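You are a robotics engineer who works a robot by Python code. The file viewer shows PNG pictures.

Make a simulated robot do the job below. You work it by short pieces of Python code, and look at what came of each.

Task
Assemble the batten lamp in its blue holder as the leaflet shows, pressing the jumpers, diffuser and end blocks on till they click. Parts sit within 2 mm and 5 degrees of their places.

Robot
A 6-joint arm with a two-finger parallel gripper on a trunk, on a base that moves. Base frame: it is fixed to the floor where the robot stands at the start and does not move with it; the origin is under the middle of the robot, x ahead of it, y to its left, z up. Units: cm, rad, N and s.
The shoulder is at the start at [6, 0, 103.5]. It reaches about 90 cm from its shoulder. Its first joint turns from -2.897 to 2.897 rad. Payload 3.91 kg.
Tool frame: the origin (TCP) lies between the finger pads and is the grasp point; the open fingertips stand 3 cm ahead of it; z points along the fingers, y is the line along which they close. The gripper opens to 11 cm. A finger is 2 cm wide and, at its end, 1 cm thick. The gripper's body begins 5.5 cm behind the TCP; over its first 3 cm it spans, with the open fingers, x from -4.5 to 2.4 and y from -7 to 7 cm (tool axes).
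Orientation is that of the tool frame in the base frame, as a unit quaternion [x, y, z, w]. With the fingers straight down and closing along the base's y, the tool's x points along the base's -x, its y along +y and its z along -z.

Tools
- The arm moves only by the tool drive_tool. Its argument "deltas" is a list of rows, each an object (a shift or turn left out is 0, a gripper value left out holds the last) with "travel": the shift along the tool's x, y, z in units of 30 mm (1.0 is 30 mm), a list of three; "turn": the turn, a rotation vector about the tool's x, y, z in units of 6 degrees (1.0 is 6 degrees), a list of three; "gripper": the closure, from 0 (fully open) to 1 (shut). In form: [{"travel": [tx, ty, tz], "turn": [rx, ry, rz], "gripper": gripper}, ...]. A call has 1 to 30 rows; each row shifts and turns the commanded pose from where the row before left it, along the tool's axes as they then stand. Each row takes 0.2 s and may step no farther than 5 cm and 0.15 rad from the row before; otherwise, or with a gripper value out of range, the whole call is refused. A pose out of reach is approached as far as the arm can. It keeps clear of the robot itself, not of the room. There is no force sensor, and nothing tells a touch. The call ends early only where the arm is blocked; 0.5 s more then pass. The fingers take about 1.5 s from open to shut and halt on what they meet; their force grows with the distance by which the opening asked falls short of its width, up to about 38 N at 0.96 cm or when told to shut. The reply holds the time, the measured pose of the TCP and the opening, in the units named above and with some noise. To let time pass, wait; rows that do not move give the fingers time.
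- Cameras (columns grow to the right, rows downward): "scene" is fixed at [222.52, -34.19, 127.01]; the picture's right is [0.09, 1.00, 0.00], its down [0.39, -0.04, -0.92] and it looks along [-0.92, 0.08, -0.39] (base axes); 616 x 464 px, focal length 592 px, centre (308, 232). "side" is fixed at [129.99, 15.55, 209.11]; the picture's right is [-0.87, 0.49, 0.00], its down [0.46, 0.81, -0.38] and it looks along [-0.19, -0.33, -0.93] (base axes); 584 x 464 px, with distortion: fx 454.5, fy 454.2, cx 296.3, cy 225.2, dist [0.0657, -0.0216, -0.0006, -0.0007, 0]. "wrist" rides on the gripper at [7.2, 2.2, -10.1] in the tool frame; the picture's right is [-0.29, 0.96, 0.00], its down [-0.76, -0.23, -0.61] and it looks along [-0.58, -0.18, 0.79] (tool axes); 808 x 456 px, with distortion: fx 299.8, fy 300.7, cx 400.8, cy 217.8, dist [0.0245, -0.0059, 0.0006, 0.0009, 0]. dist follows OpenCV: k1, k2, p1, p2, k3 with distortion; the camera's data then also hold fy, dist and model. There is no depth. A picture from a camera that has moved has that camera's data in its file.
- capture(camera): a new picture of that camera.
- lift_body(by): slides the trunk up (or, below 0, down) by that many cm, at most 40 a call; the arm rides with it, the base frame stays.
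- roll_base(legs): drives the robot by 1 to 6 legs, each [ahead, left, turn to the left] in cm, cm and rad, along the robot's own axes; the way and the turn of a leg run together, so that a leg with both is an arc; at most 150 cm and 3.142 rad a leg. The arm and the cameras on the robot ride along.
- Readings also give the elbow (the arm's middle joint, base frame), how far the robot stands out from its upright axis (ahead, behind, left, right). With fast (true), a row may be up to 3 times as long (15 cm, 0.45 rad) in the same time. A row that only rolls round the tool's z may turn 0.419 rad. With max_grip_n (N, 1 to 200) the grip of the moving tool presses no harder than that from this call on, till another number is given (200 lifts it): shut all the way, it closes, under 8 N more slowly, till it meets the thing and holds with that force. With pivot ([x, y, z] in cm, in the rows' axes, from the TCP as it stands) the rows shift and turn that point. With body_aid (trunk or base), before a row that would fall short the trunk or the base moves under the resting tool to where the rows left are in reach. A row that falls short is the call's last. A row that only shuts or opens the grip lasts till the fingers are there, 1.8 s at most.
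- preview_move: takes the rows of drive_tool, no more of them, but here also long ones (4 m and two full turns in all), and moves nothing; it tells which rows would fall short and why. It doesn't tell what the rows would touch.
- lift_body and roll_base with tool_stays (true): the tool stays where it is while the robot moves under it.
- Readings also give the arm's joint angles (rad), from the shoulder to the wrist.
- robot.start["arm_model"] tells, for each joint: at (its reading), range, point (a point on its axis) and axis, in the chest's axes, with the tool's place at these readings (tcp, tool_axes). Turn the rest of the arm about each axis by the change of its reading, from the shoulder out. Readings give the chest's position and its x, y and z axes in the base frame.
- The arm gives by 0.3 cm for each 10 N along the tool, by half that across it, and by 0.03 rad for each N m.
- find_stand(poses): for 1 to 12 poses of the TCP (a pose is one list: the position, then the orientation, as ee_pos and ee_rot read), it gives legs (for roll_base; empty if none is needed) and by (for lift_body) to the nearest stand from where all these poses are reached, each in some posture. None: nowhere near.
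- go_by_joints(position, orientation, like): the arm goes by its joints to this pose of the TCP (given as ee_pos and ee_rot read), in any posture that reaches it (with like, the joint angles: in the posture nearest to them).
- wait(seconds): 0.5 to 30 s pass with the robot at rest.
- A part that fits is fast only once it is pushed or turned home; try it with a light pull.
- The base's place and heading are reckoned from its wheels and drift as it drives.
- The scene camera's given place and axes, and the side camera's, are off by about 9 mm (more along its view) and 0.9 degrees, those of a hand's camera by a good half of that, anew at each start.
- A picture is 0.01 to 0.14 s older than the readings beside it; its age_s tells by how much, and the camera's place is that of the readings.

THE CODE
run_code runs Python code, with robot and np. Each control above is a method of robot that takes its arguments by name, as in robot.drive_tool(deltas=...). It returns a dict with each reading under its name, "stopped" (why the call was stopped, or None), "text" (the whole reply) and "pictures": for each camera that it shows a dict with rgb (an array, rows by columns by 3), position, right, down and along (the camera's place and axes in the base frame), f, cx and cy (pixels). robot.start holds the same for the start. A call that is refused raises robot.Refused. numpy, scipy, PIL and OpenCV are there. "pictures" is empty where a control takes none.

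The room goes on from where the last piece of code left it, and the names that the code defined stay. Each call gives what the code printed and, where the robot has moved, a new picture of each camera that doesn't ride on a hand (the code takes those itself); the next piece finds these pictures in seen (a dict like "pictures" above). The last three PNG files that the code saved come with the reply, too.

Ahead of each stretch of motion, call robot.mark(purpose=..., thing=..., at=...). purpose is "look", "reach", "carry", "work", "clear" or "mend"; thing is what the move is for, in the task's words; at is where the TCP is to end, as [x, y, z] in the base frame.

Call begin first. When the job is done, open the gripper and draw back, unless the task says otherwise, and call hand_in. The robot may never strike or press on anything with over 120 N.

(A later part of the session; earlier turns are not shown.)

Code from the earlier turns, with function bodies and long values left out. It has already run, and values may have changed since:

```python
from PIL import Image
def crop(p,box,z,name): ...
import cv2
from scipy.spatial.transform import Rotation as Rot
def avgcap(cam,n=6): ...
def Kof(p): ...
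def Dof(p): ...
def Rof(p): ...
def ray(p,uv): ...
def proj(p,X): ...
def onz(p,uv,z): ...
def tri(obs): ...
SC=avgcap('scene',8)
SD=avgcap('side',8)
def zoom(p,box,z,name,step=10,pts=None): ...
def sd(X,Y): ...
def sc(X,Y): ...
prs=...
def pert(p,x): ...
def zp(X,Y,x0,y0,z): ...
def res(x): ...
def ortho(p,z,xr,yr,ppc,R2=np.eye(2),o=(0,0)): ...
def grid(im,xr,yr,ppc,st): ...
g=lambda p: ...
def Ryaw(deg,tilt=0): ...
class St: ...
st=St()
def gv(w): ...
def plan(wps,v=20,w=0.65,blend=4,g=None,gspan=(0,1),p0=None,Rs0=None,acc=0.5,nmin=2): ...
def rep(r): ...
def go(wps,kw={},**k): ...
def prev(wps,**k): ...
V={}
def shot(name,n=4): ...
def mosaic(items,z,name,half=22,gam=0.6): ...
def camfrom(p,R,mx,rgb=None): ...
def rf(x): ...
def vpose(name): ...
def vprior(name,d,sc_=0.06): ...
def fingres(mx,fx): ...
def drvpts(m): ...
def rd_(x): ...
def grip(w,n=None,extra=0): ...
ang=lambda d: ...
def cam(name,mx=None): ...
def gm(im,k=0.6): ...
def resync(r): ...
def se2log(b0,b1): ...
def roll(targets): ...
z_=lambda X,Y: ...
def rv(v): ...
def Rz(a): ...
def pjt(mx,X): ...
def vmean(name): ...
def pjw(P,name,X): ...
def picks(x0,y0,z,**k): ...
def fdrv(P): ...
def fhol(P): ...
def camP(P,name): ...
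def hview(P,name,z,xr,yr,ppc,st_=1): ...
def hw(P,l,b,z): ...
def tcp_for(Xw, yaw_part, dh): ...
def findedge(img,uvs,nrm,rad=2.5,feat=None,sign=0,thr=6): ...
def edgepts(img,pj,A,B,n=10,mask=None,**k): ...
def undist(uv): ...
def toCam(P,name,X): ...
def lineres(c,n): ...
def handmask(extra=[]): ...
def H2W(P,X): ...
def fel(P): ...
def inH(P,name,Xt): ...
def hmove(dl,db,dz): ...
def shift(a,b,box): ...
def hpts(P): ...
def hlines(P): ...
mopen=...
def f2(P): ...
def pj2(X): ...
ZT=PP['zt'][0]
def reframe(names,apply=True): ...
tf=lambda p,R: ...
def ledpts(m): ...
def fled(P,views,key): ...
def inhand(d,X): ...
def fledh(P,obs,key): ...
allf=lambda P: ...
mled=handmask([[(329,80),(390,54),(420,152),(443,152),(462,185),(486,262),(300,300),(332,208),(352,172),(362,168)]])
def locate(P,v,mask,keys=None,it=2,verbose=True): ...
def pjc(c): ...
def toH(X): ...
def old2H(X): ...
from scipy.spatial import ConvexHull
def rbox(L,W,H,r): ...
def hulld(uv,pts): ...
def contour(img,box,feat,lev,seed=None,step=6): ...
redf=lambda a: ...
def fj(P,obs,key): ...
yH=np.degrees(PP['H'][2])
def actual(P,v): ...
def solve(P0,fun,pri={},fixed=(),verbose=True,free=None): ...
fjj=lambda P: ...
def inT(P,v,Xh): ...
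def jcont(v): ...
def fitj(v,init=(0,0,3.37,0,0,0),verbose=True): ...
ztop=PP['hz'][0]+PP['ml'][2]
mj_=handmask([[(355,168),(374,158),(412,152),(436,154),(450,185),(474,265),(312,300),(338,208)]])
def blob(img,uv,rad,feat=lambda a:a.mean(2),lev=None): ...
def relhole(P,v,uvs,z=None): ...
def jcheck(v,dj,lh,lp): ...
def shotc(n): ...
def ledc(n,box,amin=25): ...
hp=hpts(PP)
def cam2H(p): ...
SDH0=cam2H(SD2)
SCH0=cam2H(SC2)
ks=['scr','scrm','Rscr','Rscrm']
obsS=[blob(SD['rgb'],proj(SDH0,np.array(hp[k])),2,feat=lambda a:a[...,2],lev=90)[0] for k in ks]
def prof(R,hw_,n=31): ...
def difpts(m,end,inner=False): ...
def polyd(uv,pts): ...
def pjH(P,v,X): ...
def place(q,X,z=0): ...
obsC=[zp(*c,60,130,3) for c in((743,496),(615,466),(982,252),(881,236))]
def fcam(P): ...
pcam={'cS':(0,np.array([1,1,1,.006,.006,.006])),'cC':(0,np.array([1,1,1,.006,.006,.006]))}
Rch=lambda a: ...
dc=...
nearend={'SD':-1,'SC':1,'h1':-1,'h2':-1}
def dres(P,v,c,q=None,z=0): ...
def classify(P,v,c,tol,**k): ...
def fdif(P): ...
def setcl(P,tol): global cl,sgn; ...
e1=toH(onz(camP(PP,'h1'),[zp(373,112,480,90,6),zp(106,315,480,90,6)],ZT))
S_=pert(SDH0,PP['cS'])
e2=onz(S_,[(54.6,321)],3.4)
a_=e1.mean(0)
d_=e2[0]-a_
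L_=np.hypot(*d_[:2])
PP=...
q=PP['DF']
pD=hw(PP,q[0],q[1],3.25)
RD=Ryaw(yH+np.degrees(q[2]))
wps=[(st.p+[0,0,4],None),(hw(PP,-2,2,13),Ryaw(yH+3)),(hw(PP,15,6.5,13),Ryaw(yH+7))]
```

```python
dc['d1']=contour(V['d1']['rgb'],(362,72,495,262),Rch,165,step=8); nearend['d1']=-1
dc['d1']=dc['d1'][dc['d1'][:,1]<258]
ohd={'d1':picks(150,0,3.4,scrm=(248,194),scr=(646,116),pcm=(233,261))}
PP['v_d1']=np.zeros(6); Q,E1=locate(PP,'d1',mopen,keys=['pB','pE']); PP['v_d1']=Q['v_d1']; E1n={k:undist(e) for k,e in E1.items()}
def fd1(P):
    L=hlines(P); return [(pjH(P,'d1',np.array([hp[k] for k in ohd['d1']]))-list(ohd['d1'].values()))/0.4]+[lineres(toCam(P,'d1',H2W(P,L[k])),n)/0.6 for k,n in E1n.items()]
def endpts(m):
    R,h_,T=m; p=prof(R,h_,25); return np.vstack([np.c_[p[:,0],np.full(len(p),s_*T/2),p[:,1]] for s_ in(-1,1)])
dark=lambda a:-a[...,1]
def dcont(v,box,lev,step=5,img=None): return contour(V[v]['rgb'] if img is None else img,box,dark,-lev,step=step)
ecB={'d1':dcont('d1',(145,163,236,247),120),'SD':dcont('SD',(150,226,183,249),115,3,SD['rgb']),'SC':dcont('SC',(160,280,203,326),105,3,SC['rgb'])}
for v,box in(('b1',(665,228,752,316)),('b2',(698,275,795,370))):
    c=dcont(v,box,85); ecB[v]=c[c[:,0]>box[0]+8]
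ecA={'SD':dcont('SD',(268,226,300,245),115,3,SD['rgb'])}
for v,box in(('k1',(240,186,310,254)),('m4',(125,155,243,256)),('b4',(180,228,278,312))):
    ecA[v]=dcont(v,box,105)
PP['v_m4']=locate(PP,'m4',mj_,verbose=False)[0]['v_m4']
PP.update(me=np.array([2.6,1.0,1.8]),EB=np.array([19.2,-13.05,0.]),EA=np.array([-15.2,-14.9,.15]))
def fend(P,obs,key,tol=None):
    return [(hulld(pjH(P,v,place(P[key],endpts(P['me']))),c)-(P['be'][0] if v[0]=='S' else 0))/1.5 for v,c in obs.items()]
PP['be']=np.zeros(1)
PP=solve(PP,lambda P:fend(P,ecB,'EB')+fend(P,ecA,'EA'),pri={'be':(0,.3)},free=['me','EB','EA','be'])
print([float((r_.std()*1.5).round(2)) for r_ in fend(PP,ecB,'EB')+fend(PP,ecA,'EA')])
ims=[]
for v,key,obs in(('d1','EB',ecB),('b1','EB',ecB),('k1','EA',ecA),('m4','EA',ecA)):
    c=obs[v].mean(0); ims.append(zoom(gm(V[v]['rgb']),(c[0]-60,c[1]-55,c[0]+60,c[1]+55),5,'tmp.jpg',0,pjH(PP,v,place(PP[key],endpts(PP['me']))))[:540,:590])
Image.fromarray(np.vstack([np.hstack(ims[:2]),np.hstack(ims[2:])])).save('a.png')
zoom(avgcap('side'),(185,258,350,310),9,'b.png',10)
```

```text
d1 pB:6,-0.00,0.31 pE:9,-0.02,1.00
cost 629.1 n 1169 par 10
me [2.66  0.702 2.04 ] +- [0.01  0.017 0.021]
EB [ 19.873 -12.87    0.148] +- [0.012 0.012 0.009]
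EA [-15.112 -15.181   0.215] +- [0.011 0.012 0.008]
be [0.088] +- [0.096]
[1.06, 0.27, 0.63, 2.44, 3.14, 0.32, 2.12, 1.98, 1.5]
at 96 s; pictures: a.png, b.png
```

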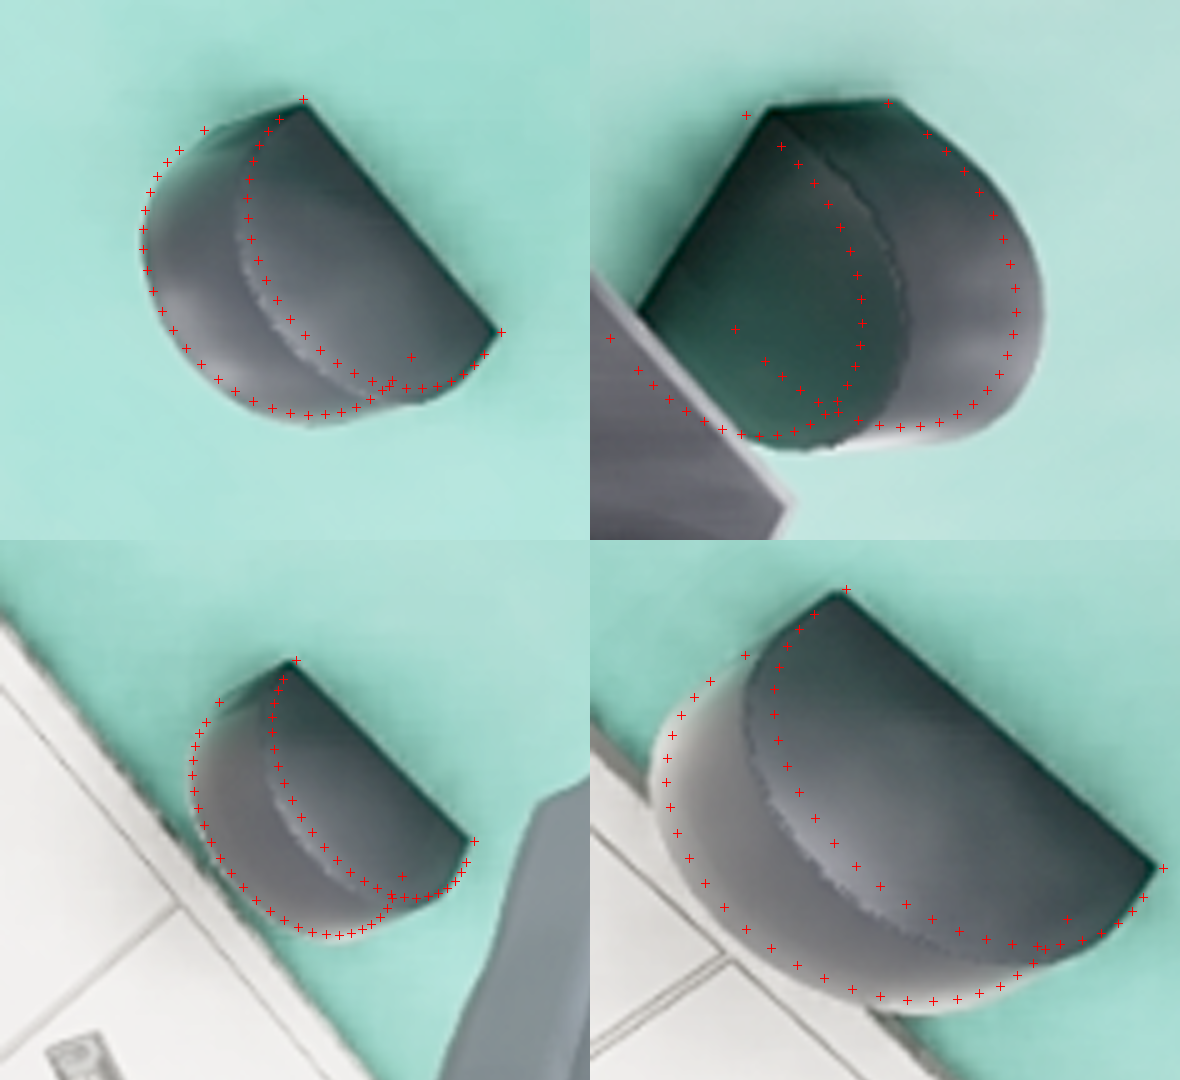

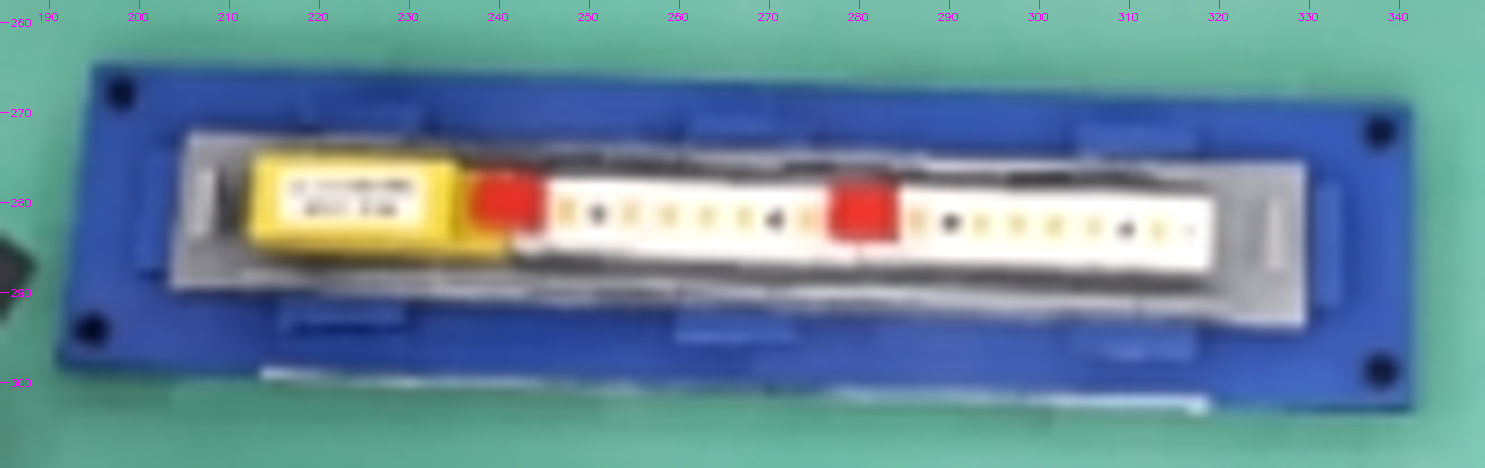

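```python
def hulledges(img,uv,mask=None,step=3,rad=2.5,thr=10,feat=None):
    uv=uv[uv[:,0]>-900]; h=uv[ConvexHull(uv).vertices]; h=np.vstack([h,h[:1]]); d=np.diff(h,axis=0); s_=np.r_[0,np.cumsum(np.linalg.norm(d,axis=1))]
    t=np.arange(0,s_[-1],step); P_=np.c_[np.interp(t,s_,h[:,0]),np.interp(t,s_,h[:,1])]; i=np.searchsorted(s_,t,side='right')-1; n=np.c_[d[i,1],-d[i,0]]; n/=np.linalg.norm(n,axis=1,keepdims=True)
    H_,W_=img.shape[:2]; ok=np.array([3<u<W_-4 and 3<v<H_-4 and (mask is None or mask[int(v),int(u)]) for u,v in P_])
    return findedge(img,P_[ok],n[ok],rad=rad,thr=thr,feat=feat)
mh=handmask()
imgof=lambda v:SD['rgb'] if v=='SD' else SC['rgb'] if v=='SC' else V[v]['rgb']
PP['me']=np.array([2.6,1.0,1.85]); PP['EB'][1]=-12.85; PP['EA'][1]=-15.1
del ecB['b2']
for rad in (6,3,2):
    for obs,key in((ecB,'EB'),(ecA,'EA')):
        for v in obs: obs[v]=hulledges(imgof(v),pjH(PP,v,place(PP[key],endpts(PP['me']))),None if v[0]=='S' else mh,step=2 if v[0]=='S' else 4,rad=min(rad,2.5) if v[0]=='S' else rad)
    PP=solve(PP,lambda P:[r_*2 for r_ in fend(P,ecB,'EB')+fend(P,ecA,'EA')],pri={'be':(0,.3)},free=['me','EB','EA','be','v_b1'],verbose=rad==2)
print([float((r_.std()*1.5).round(2)) for r_ in fend(PP,ecB,'EB')+fend(PP,ecA,'EA')])
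for tol in (3,1.5):
    setcl(PP,tol); PP=solve(PP,lambda P:fdif(P)+fcam(P)+fd1(P)+[r_*2 for r_ in fend(P,ecB,'EB')+fend(P,ecA,'EA')],pri={**pcam,'be':(0,.3),'bias':(0,.3),'mdf':(np.array([31.8,2.6,1,.2]),np.array([2,.3,.5,.1]))},free=['mdf','DF','bias','cS','cC','v_d1','me','EB','EA','be','v_b1'],verbose=tol==1.5)
print([float((r_.std()*1.5).round(2)) for r_ in fdif(PP)],[float((r_.std()*1.5).round(2)) for r_ in fend(PP,ecB,'EB')+fend(PP,ecA,'EA')])
ims=[]
for v,key,obs in(('d1','EB',ecB),('b1','EB',ecB),('k1','EA',ecA),('m4','EA',ecA)):
    c=obs[v].mean(0); ims.append(zoom(gm(V[v]['rgb']),(c[0]-60,c[1]-55,c[0]+60,c[1]+55),5,'tmp.jpg',0,pjH(PP,v,place(PP[key],endpts(PP['me']))))[:540,:590])
Image.fromarray(np.vstack([np.hstack(ims[:2]),np.hstack(ims[2:])])).save('a.png')
```

```text
cost 67.8 n 372 par 16
me [2.662 0.993 1.903] +- [0.008 0.022 0.023]
EB [ 19.926 -12.813   0.129] +- [0.014 0.014 0.008]
EA [-15.166 -15.169   0.215] +- [0.01  0.013 0.006]
be [-0.138] +- [0.078]
v_b1 [ 0.055 -0.046  0.031  0.001 -0.001 -0.005] +- [0.051 0.047 0.044 0.002 0.002 0.002]
[0.34, 0.2, 0.43, 0.57, 0.22, 0.62, 0.45, 0.62]
cost 110.0 n 1259 par 44
mdf [31.89   2.593  1.067  0.179] +- [0.101 0.023 0.063 0.044]
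DF [29.581  9.893  0.156] +- [0.051 0.019 0.001]
bias [-0.153 -0.018  0.091] +- [0.118 0.176 0.222]
cS [-0.082  0.274  0.246 -0.001 -0.     0.   ] +- [0.525 0.498 0.208 0.004 0.004 0.001]
cC [-0.13   0.264 -0.02  -0.005 -0.002  0.001] +- [0.135 0.137 0.273 0.003 0.002 0.001]
v_d1 [ 0.097 -0.014  0.034 -0.    -0.     0.004] +- [0.026 0.022 0.036 0.002 0.002 0.001]
me [2.656 1.047 1.847] +- [0.008 0.024 0.025]
EB [ 19.854 -12.884   0.128] +- [0.026 0.032 0.008]
EA [-15.183 -15.141   0.216] +- [0.011 0.014 0.006]
be [-0.116] +- [0.077]
v_b1 [ 0.029 -0.059  0.029  0.    -0.001 -0.004] +- [0.052 0.048 0.044 0.002 0.002 0.002]
[0.14, 0.12, 0.19, 0.31, 0.19, 0.39, 0.58, 0.33, 0.23, 0.58] [0.14, 0.14, 0.12, 0.57, 0.19, 0.61, 0.47, 0.61]
at 96 s; pictures: a.png
```

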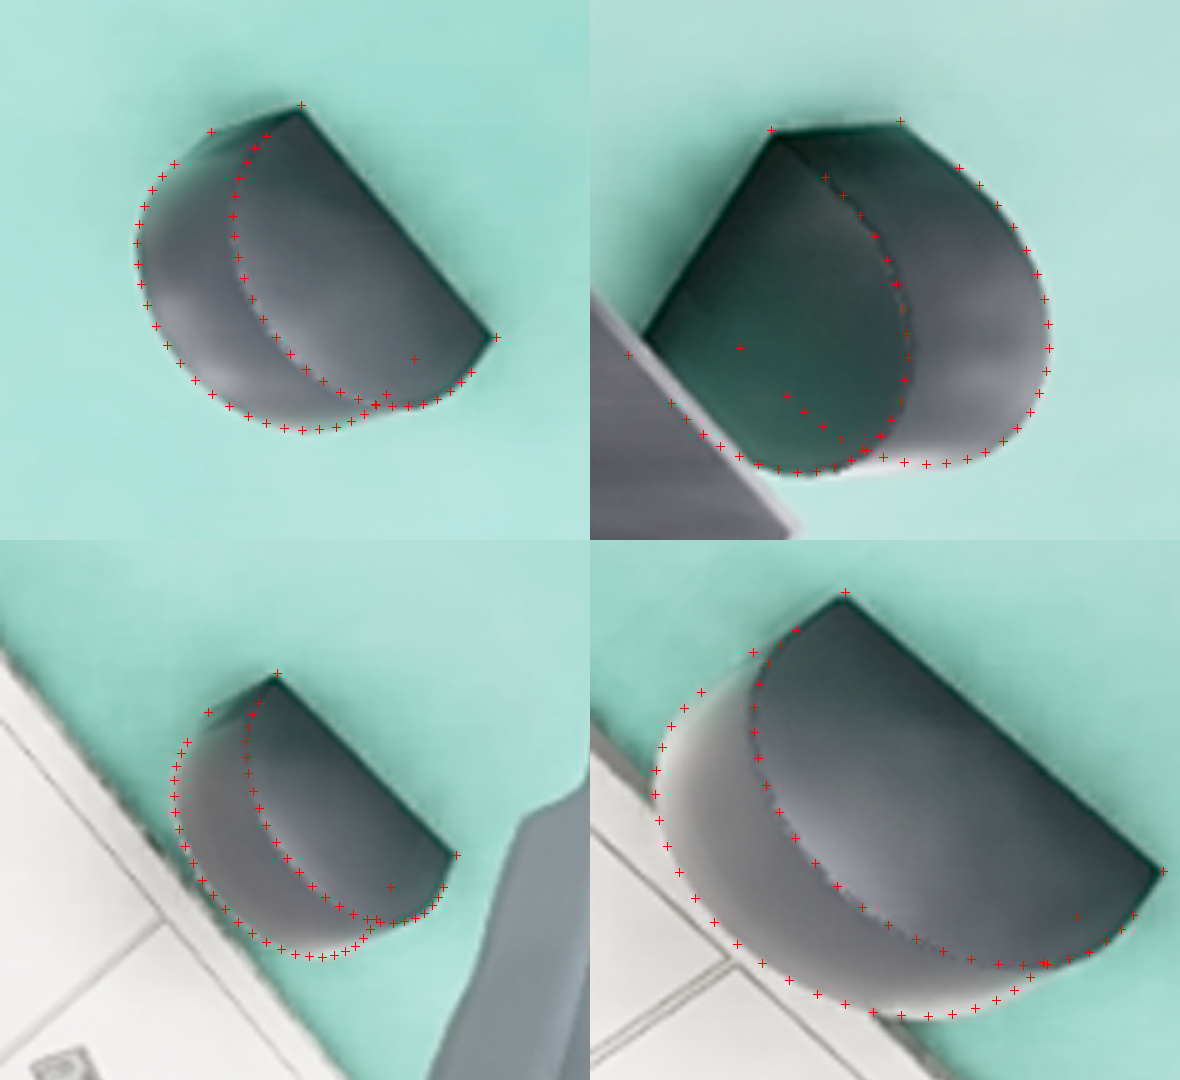

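```python
q=PP['DF']; pD=hw(PP,q[0],q[1],3.3); RD=Ryaw(yH+np.degrees(q[2])-0.15); e=np.array([0.12,0.03,0.03])
robot.mark(purpose='reach',thing='diffuser',at=pD.tolist())
r=go([(pD-e+hmove(-1.5,-.25,6),RD),(pD-e+[0,0,3.5],RD),(pD-e,RD)],v=14,blend=2.5)
shot('d2',10); PP['v_d2']=np.zeros(6)
X=place(q,np.array([[l,b,1.07] for l in np.arange(-8,8,1.5) for b in(-2.6,2.6)]))
zoom(V['d2'],(230,0,560,300),3.4,'a.png',20,pjH(PP,'d2',X))
```

```text
t 99.5 ee [160.32, -31.13, 83.26] err [0.167 0.06  0.1  ] rerr(mrad) [ 1.6 -2.4  2.6] gap 7.58 stopped None q [-1.007, 0.883, 0.0, 1.864, 0.005, 0.393, -0.721]
at 99 s; pictures: scene, side, d2.png, a.png
```

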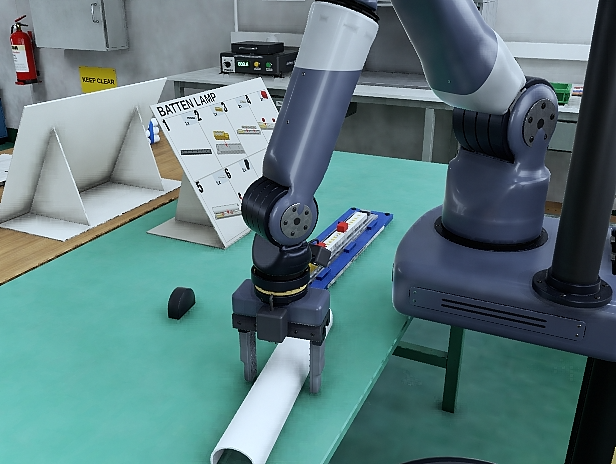

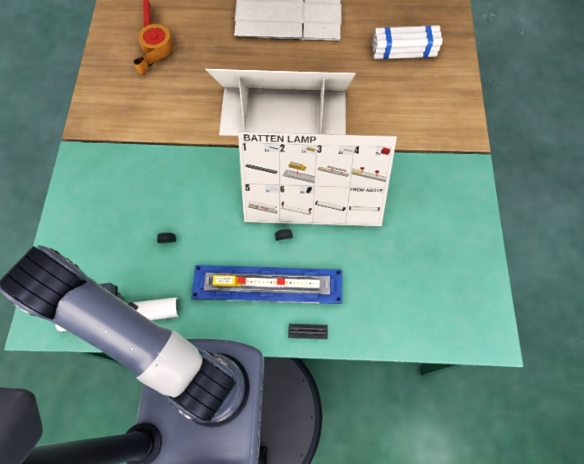

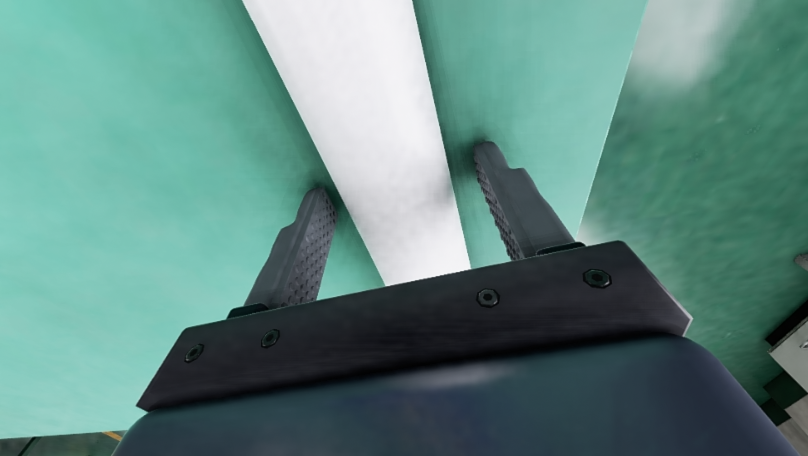

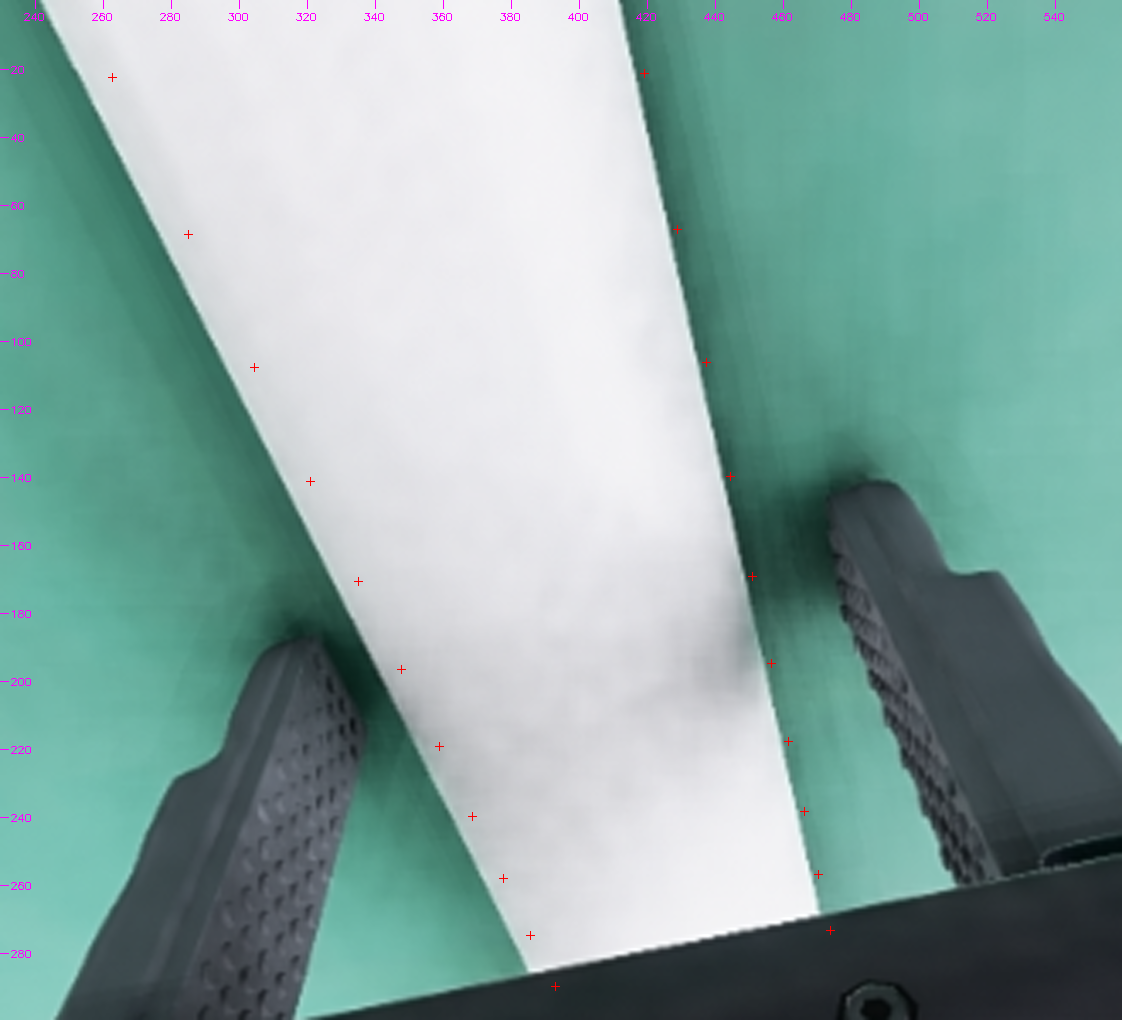

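```python
r=grip(0,38)
shot('d3',10); PP['v_d3']=np.zeros(6)
mdiff=handmask([[(328,178),(365,205),(352,300),(265,312),(300,222)],[(445,143),(482,143),(505,178),(540,258),(470,275)]])
def difhand(v,init,mask=mdiff):
    d=np.array(init,float); m=PP['mdf']; Xs=np.vstack([np.c_[np.full(33,x_),prof(m[1],m[2])] for x_ in(9,-9)])
    for rad in(3,1.5):
        uv=pjt(PP['mx'],inhand(d,Xs)); e=hulledges(V[v]['rgb'],uv,mask,step=5,rad=rad,feat=Rch)
        d=solve(dict(d=d),lambda P:[hulld(pjt(PP['mx'],inhand(P['d'],Xs)),e)/0.4],pri=dict(d=(np.array(init),np.array([1e-3,.3,.3,1e-3,.01,.02]))),verbose=False)['d']
    print(v,len(e),hulld(pjt(PP['mx'],inhand(d,Xs)),e).std().round(2),d.round(4)); return d
dd2=difhand('d2',[0,0,3.3,0,0,0],handmask([[(300,178),(345,205),(325,305),(235,318),(280,222)]])); dd=difhand('d3',[0,0,3.3,0,0,0])
# table texture: shift between the picture that saw the diffuser's end and the grasp picture
def tex(v,xr,yr):
    im=hview(PP,v,ZT,xr,yr,10,0).astype('f4')[...,0]; return cv2.GaussianBlur(im,(0,0),2.5)-cv2.GaussianBlur(im,(0,0),14)
out=[]
for xr,yr in(((22,33),(-11,-1)),((20,28),(-6,3)),((28,38),(-13,-5))):
    A=tex('d1',xr,yr); Bt=tex('d3',xr,yr); m=cv2.matchTemplate(A,Bt[15:-15,15:-15],cv2.TM_CCOEFF_NORMED); j,i=np.unravel_index(m.argmax(),m.shape); print(xr,yr,(i-15)/10,-(j-15)/10,m.max())
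xr=(15,45);yr=(-18,20)
Image.fromarray(np.hstack([np.clip(128+tex(v,xr,yr)*25,0,255).astype('u1') for v in('d1','d3')])).resize((1200,760)).save('a.png')
print(toH(vmean('d2')[0]),toH(vmean('d3')[0]),PP['DF'])
```

```text
t 100.6 ee [160.33, -31.15, 83.25] err [0.177 0.04  0.09 ] rerr(mrad) [ 2.  -0.4  5. ] gap 5.15 stopped None q [-1.007, 0.885, 0.0, 1.864, 0.0, 0.393, -0.717]
d2 114 0.09 [ 0.    -0.094  3.274 -0.    -0.002 -0.002]
d3 80 0.07 [ 0.    -0.023  3.279 -0.    -0.003 -0.003]
(22, 33) (-11, -1) -1.5 -0.7 0.3661851
(20, 28) (-6, 3) -1.5 -1.0 0.35661143
(28, 38) (-13, -5) -1.5 -0.6 0.58929247
[[29.548  9.862  3.302]] [[29.556  9.859  3.3  ]] [29.581  9.893  0.156]
at 101 s; pictures: scene, side, d3.png, a.png
```

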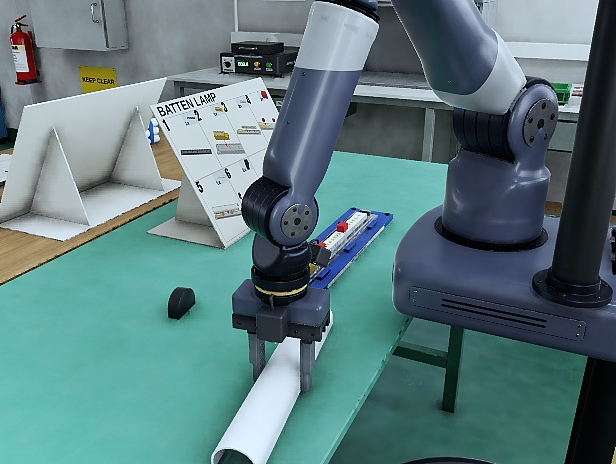

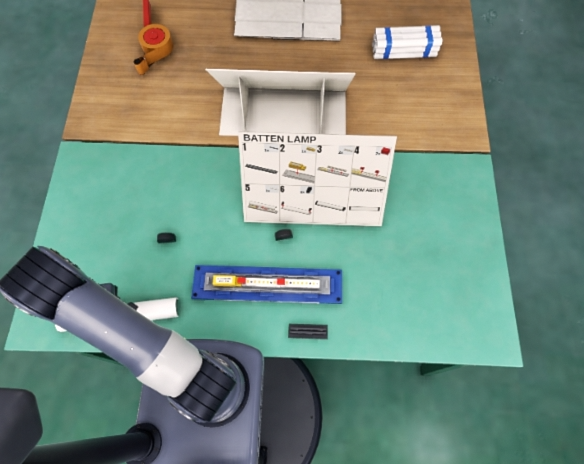

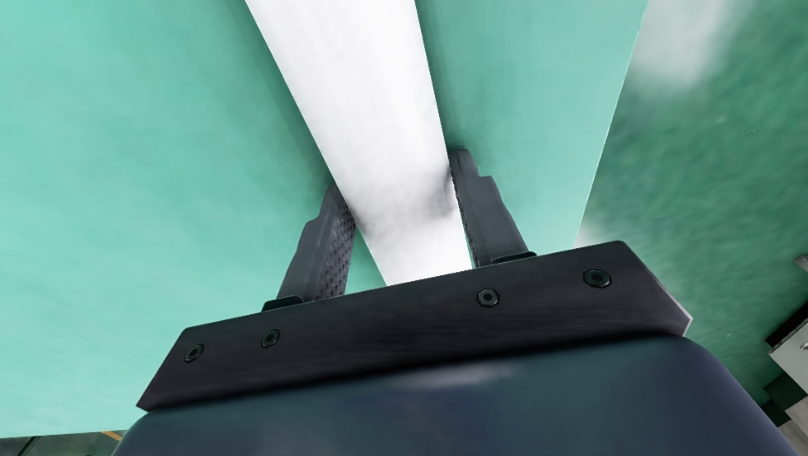

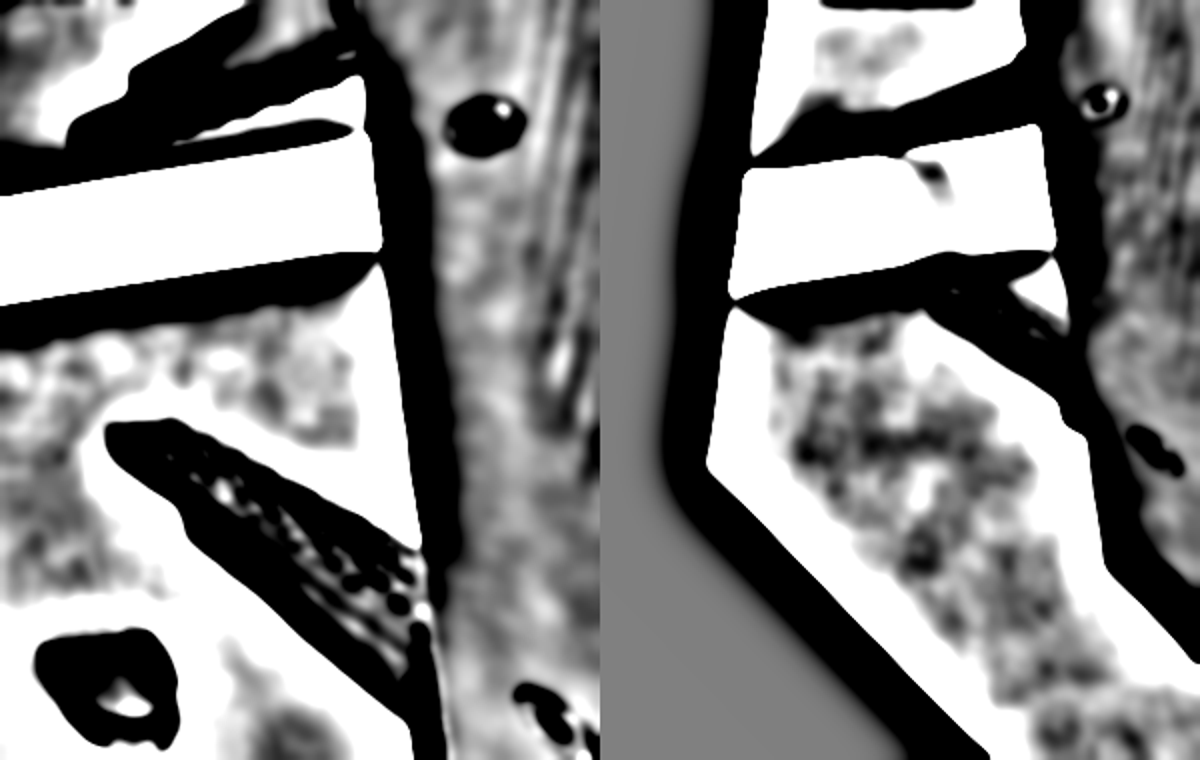

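```python
mm8=handmask([[(335,172),(378,205),(365,300),(280,310),(310,220)],[(424,148),(465,146),(485,180),(512,262),(448,275)]])
def chanoff(v,mask,keys=('pF','pB','gFM','gBM','gFL','gBL','gFR','gBR','pE')):
    Q,E=locate(PP,v,mask,keys=keys); L=hlines(Q); res=[]
    for k in('cF','cB'):
        e=edgepts(V[v]['rgb'],lambda X:pjw(Q,v,H2W(Q,X)),*L[k],n=70,mask=mask,rad=2.5,feat=Rch); h=relhole(Q,v,e,PP['hz'][0]); ok=np.abs(h[:,1]-np.median(h[:,1]))<0.05
        print('  ',k,ok.sum(),h[ok,0].mean().round(1),h[ok,1].mean().round(3))
    return Q
for v,m_ in(('a4',mled),('j10',mm8),('m8',mm8)):
    Q=chanoff(v,m_)
    if v!='a4': print('  leds',relhole(Q,v,ledc(v,(300,0,420,157),60),ztop+.03)[:,:2].round(3).tolist())
Q=dict(PP); print('channel corner',relhole(PP,'d1',[zp(237,34,150,0,3.4)],PP['hz'][0]),PP['cc'],PP['lc'])
dd[0]=0.04
pL,Rt=tcp_for(hw(PP,PP['lc'][0],0,PP['hz'][0]),PP['H'][2]+np.pi,dd); pL=pL-[0.08,-0.1,0.08]
robot.mark(purpose='carry',thing='diffuser',at=pL.tolist())
wps=[(st.p+[0,0,3],None),(st.p+hmove(-6,-4,7.5),Ryaw(yH+6)),(pL+hmove(4,0.3,6.2),Rt),(pL+[0,0,4.2],Rt),(pL+[0,0,1.5],Rt)]
r=go(wps,v=16,blend=3.5)
shot('d4',6); dd4=difhand('d4',dd)
SDn=avgcap('side',12); zoom(SDn,(185,250,350,310),9,'b.png',10)
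```

```text
a4 pF:26,0.03,0.24 pB:18,-0.00,0.11 gFM:5,-0.04,0.05 gBM:5,-0.04,0.15
   cF 14 -12.7 2.577
   cB 16 -13.7 -2.601
j10 pF:19,0.00,0.09 pB:17,-0.01,0.11
   cF 13 -7.9 2.608
   cB 26 -4.5 -2.579
  leds [[-11.465, 0.017], [-10.261, 0.014], [-9.053, 0.014], [-7.849, 0.017], [-5.841, 0.014]]
m8 pF:20,0.00,0.10 pB:18,-0.00,0.11
   cF 12 -18.7 2.584
   cB 26 -15.4 -2.602
  leds [[-22.459, -0.036], [-21.258, -0.039], [-20.053, -0.049], [-18.849, -0.047], [-16.841, -0.061]]
channel corner [[ 6.861 -2.582  1.82 ]] [6.81  2.592] [-11.151 -11.175]
t 105.2 ee [120.36, -18.26, 86.37] err [-0.02  -0.169 -0.039] rerr(mrad) [-6.9 -2.2  4.8] gap 5.15 stopped None q [0.333, 0.735, 0.0, 2.059, 0.019, 0.344, -1.925]
d4 83 0.09 [ 0.04  -0.022  3.27  -0.    -0.004 -0.003]
at 105 s; pictures: scene, side, d4.png, b.png
```

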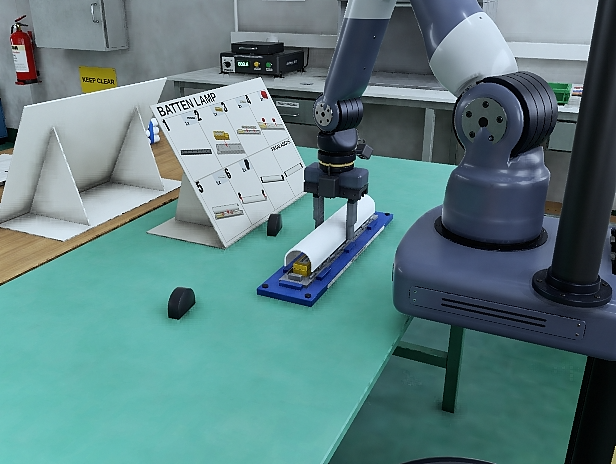

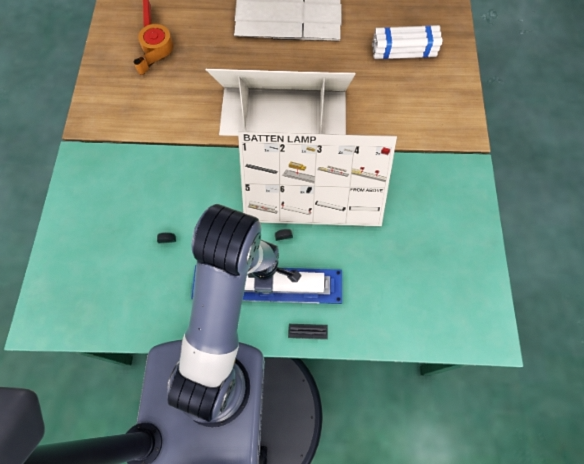

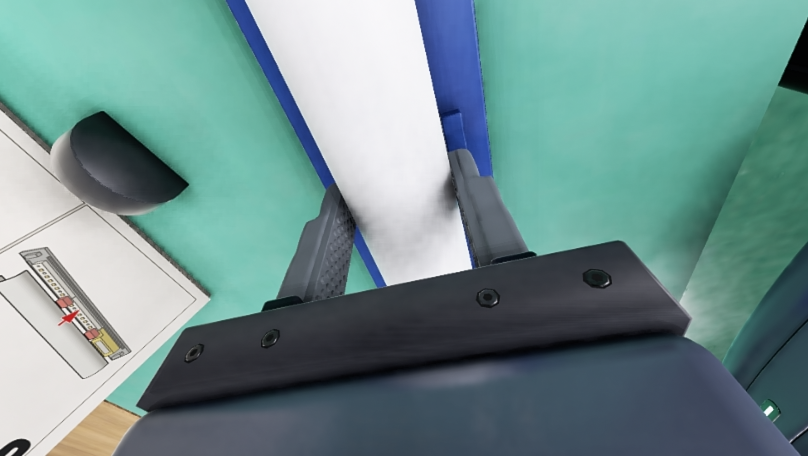

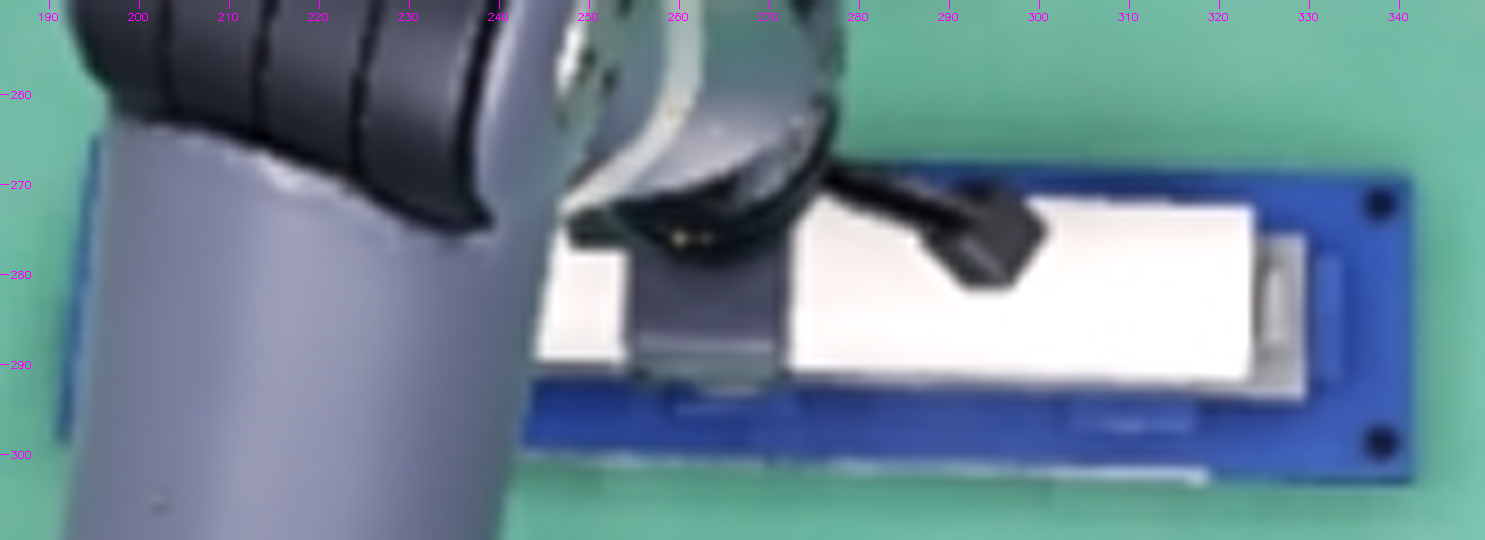

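```python
mdw=handmask([[(238,0),(420,0),(452,143),(482,143),(505,178),(540,258),(470,275),(265,312),(300,222),(328,178)]])
def difloc(v,d,sidechk=True):
    Q,E=locate(PP,v,mdw,keys=['pF','pB','gFM']); L=PP['mdf'][0]
    c=inH(Q,v,inhand(d,[[L/2,0,0],[0,0,0],[-L/2,0,0]])); print('wrist: right end, middle, left end',(c-[0,0,PP['hz'][0]]).round(3).tolist(),'track',(actual(Q,v)[0]-st.p).round(3))
    return Q,c
Q,c=difloc('d4',dd4)
def sidefit(c,SDn,SCn):
    # ends and edges of the diffuser in the fixed cameras, as offsets from the wrist's estimate
    m=PP['mdf']; ax=(c[2]-c[0])/np.linalg.norm(c[2]-c[0]); Y=np.cross([0,0,1],ax); Y/=np.linalg.norm(Y); Rm=np.c_[ax,Y,np.cross(ax,Y)]
    W=lambda X,o=(0,0,0):(X+o)@Rm.T+c[1]
    uvf=lambda o:pjH(PP,'SD',W(np.vstack([difpts(m,1),difpts(m,-1)]),o))
    mk=np.zeros((464,584),bool); mk[274:290,318:330]=1
    e=hulledges(SDn['rgb'],uvf(0),mk,step=1,rad=1.75,feat=Rch); print('side: right end is at',(c[0,0]-(hulld(uvf(0),e).mean()-PP['bias'][0])*0.283).round(3),len(e),hulld(uvf(0),e).std().round(2))
    ce=edgepts(SDn['rgb'],lambda X:pjH(PP,'SD',X),(-29.11,-2,1.82),(-29.11,2,1.82),n=8,rad=1.5,feat=Rch); print('side: channel right end',onz(pert(SDH0,PP['cS']),ce,1.82)[:,0].mean().round(3))
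    pts=np.vstack([pjH(PP,'SC',W(difpts(m,1))[::2]),pjH(PP,'SC',W(difpts(m,-1))[::2])])
    zoom(SCn,(270,185,400,295),10,'a.png',10,pts)
sidefit(c,SDn,avgcap('scene',8))
ce=edgepts(SD['rgb'],lambda X:pjH(PP,'SD',X),(-29.11,-2,1.82),(-29.11,2,1.82),n=8,rad=1.5,feat=Rch); ce2=edgepts(SD['rgb'],lambda X:pjH(PP,'SD',X),(6.81,-2,1.82),(6.81,2,1.82),n=8,rad=1.5,feat=Rch)
print('at the start',onz(pert(SDH0,PP['cS']),ce,1.82)[:,0].mean(),onz(pert(SDH0,PP['cS']),ce2,1.82)[:,0].mean())
```

```text
d4 pF:12,0.00,0.12 pB:16,-0.00,0.07 gFM:4,-0.01,0.08
wrist: right end, middle, left end [[-27.11, -0.129, 1.501], [-11.165, -0.09, 1.5], [4.78, -0.051, 1.498]] track [ 0.015 -0.155  0.071]
side: right end is at -27.166 16 0.09
side: channel right end -29.12
at the start -29.132888323245695 6.808921207178876
at 105 s; pictures: a.png
```

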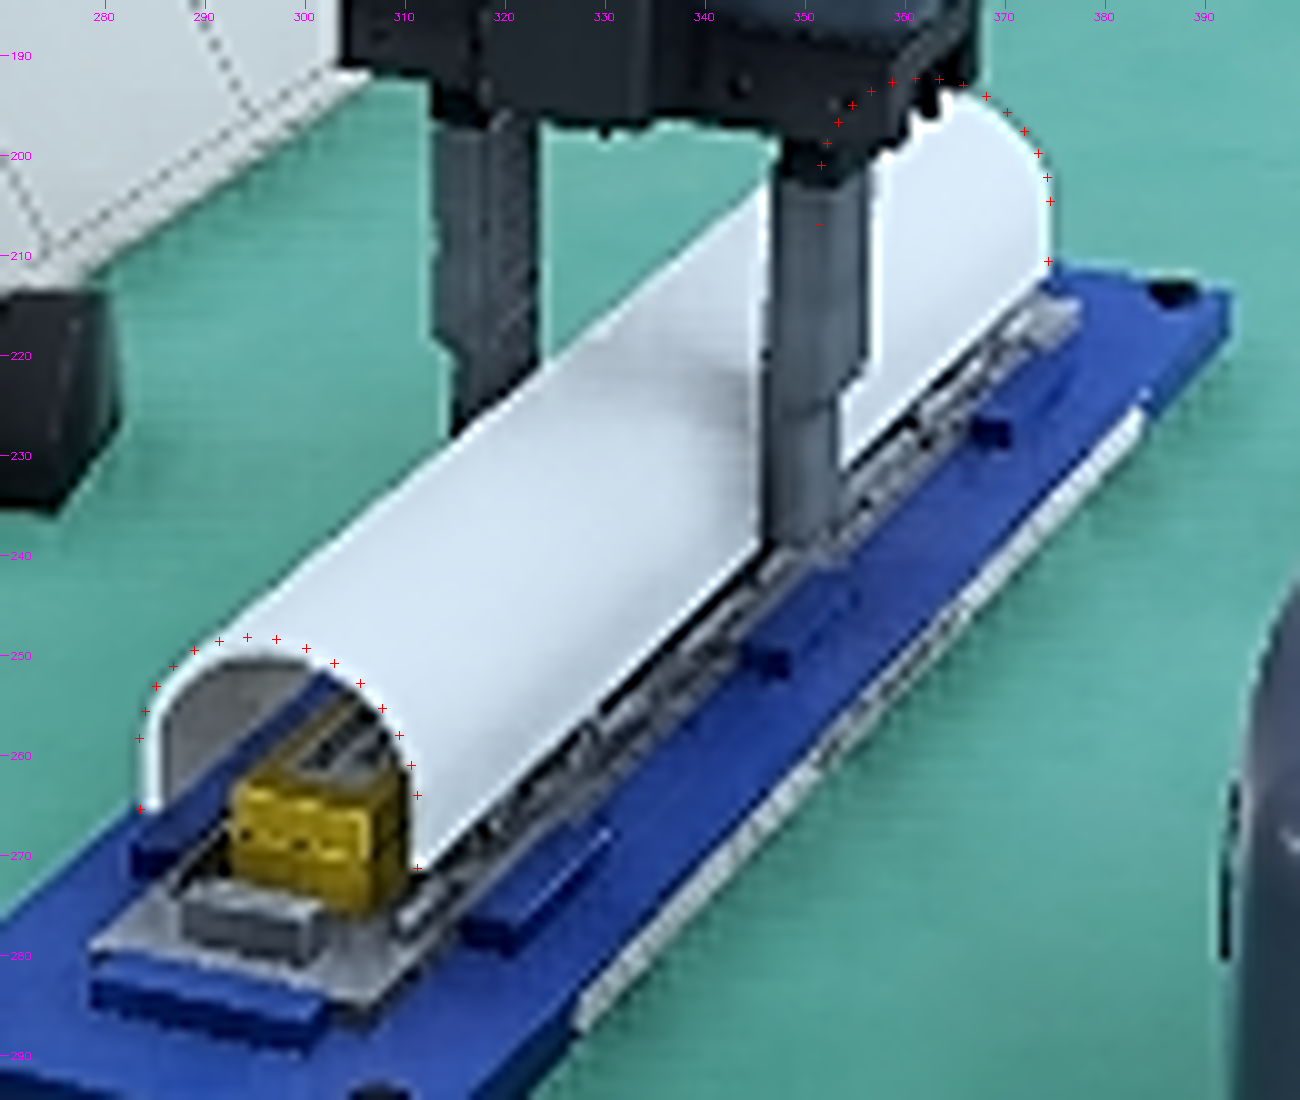

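```python
Rt=Rot.from_euler('z',-0.002)*st.R
r=go([(st.p+hmove(0.035,0.075,-0.8),Rt)],v=2.5,acc=0.2)
shot('d5',6); Q,c=difloc('d5',dd4); sidefit(c,avgcap('side',10),avgcap('scene',6))
```

```text
t 106.1 ee [120.66, -18.13, 85.52] err [ 0.211 -0.084 -0.089] rerr(mrad) [-6.9 -2.2  6.8] gap 5.15 stopped None q [0.332, 0.763, 0.0, 2.061, 0.021, 0.316, -1.925]
d5 pF:12,0.00,0.07 pB:16,-0.00,0.07 gFM:3,-0.01,0.07
wrist: right end, middle, left end [[-26.975, 0.018, 0.648], [-11.031, 0.052, 0.646], [4.914, 0.087, 0.645]] track [ 0.134 -0.15   0.017]
side: right end is at -27.033 16 0.08
side: channel right end -29.123
at 106 s; pictures: scene, side, d5.png, a.png
```

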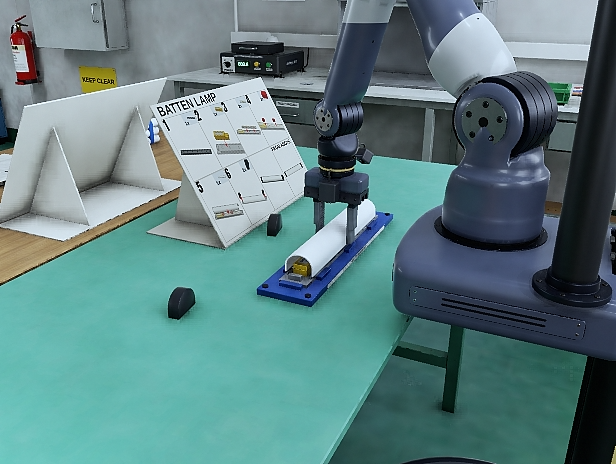

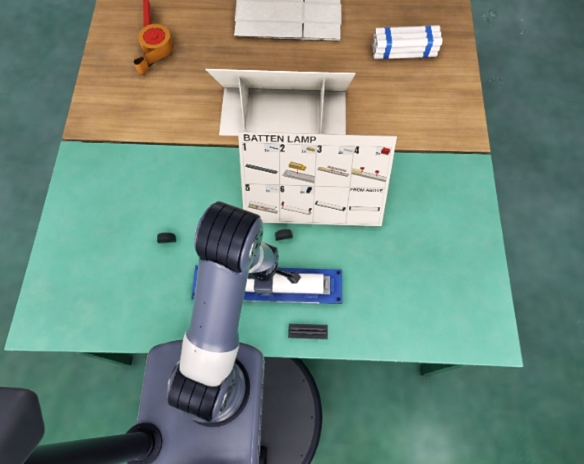

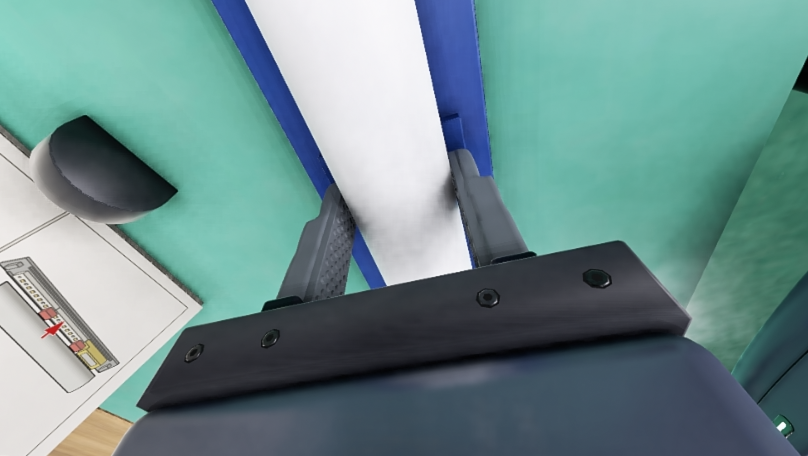

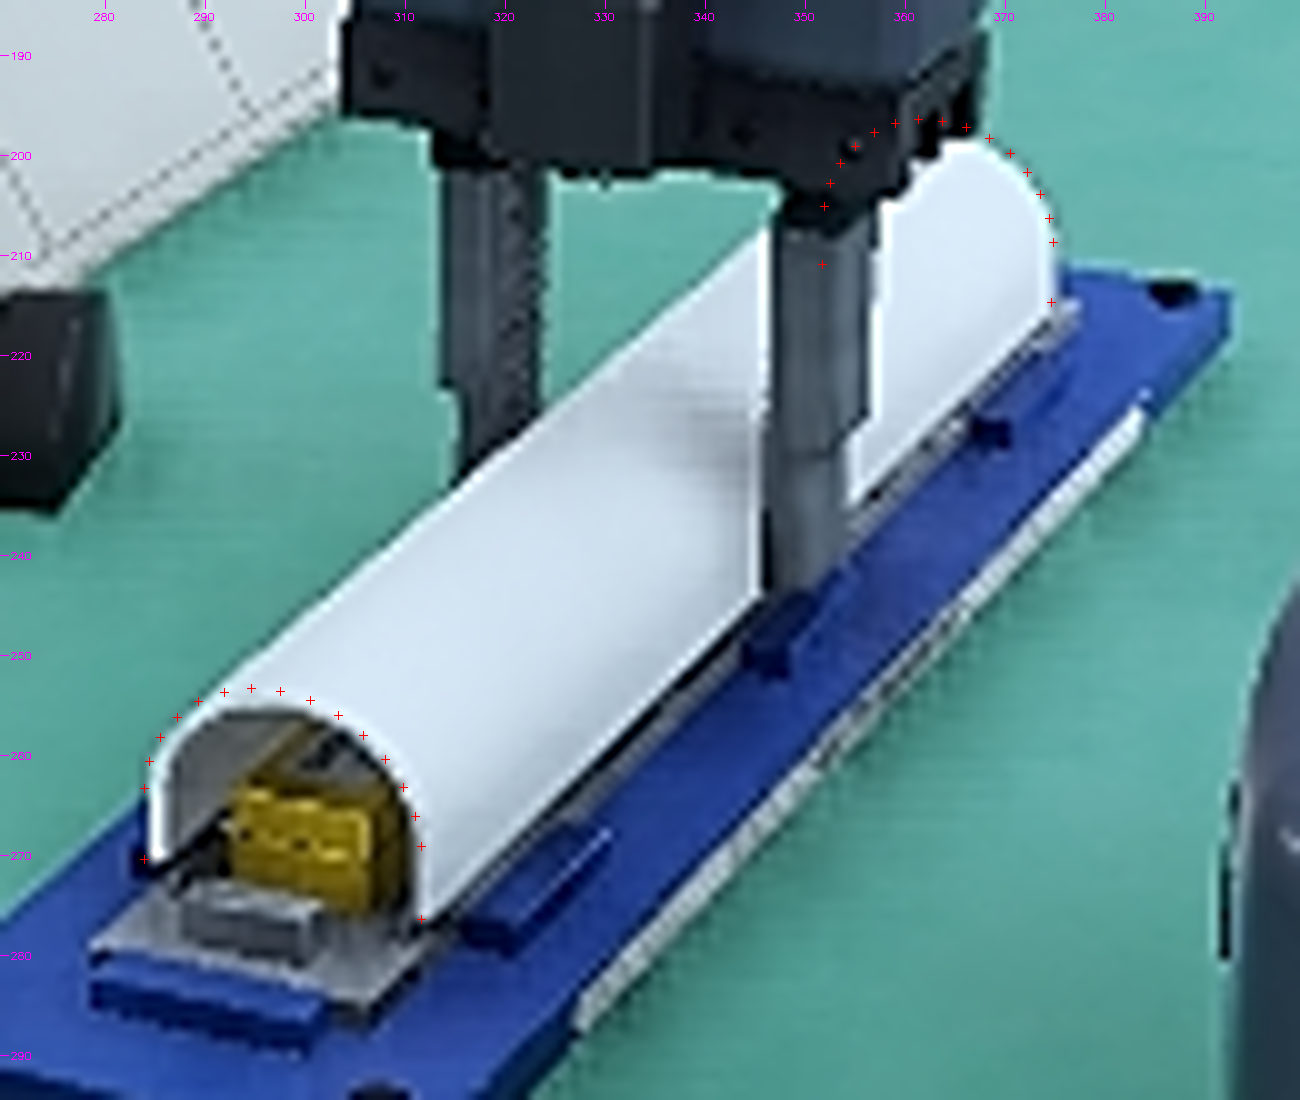

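```python
r=go([(st.p+hmove(-0.075,-0.04,-0.3),None)],v=2,acc=0.2)
shot('d6',6); dd6=difhand('d6',dd); Q,c=difloc('d6',dd6); sidefit(c,avgcap('side',10),avgcap('scene',6))
```

```text
t 106.8 ee [120.53, -18.16, 85.26] err [ 0.166 -0.12  -0.049] rerr(mrad) [-4.9 -2.8  6.8] gap 5.15 stopped None q [0.333, 0.773, 0.0, 2.056, 0.023, 0.311, -1.929]
d6 83 0.08 [ 0.04  -0.023  3.27  -0.    -0.004 -0.003]
d6 pF:11,0.01,0.15 pB:15,-0.00,0.08 gFM:4,-0.01,0.03
wrist: right end, middle, left end [[-27.097, -0.052, 0.355], [-11.152, -0.02, 0.365], [4.792, 0.013, 0.375]] track [ 0.076 -0.153  0.037]
side: right end is at -27.219 16 0.03
side: channel right end -29.122
at 107 s; pictures: scene, side, d6.png, a.png
```

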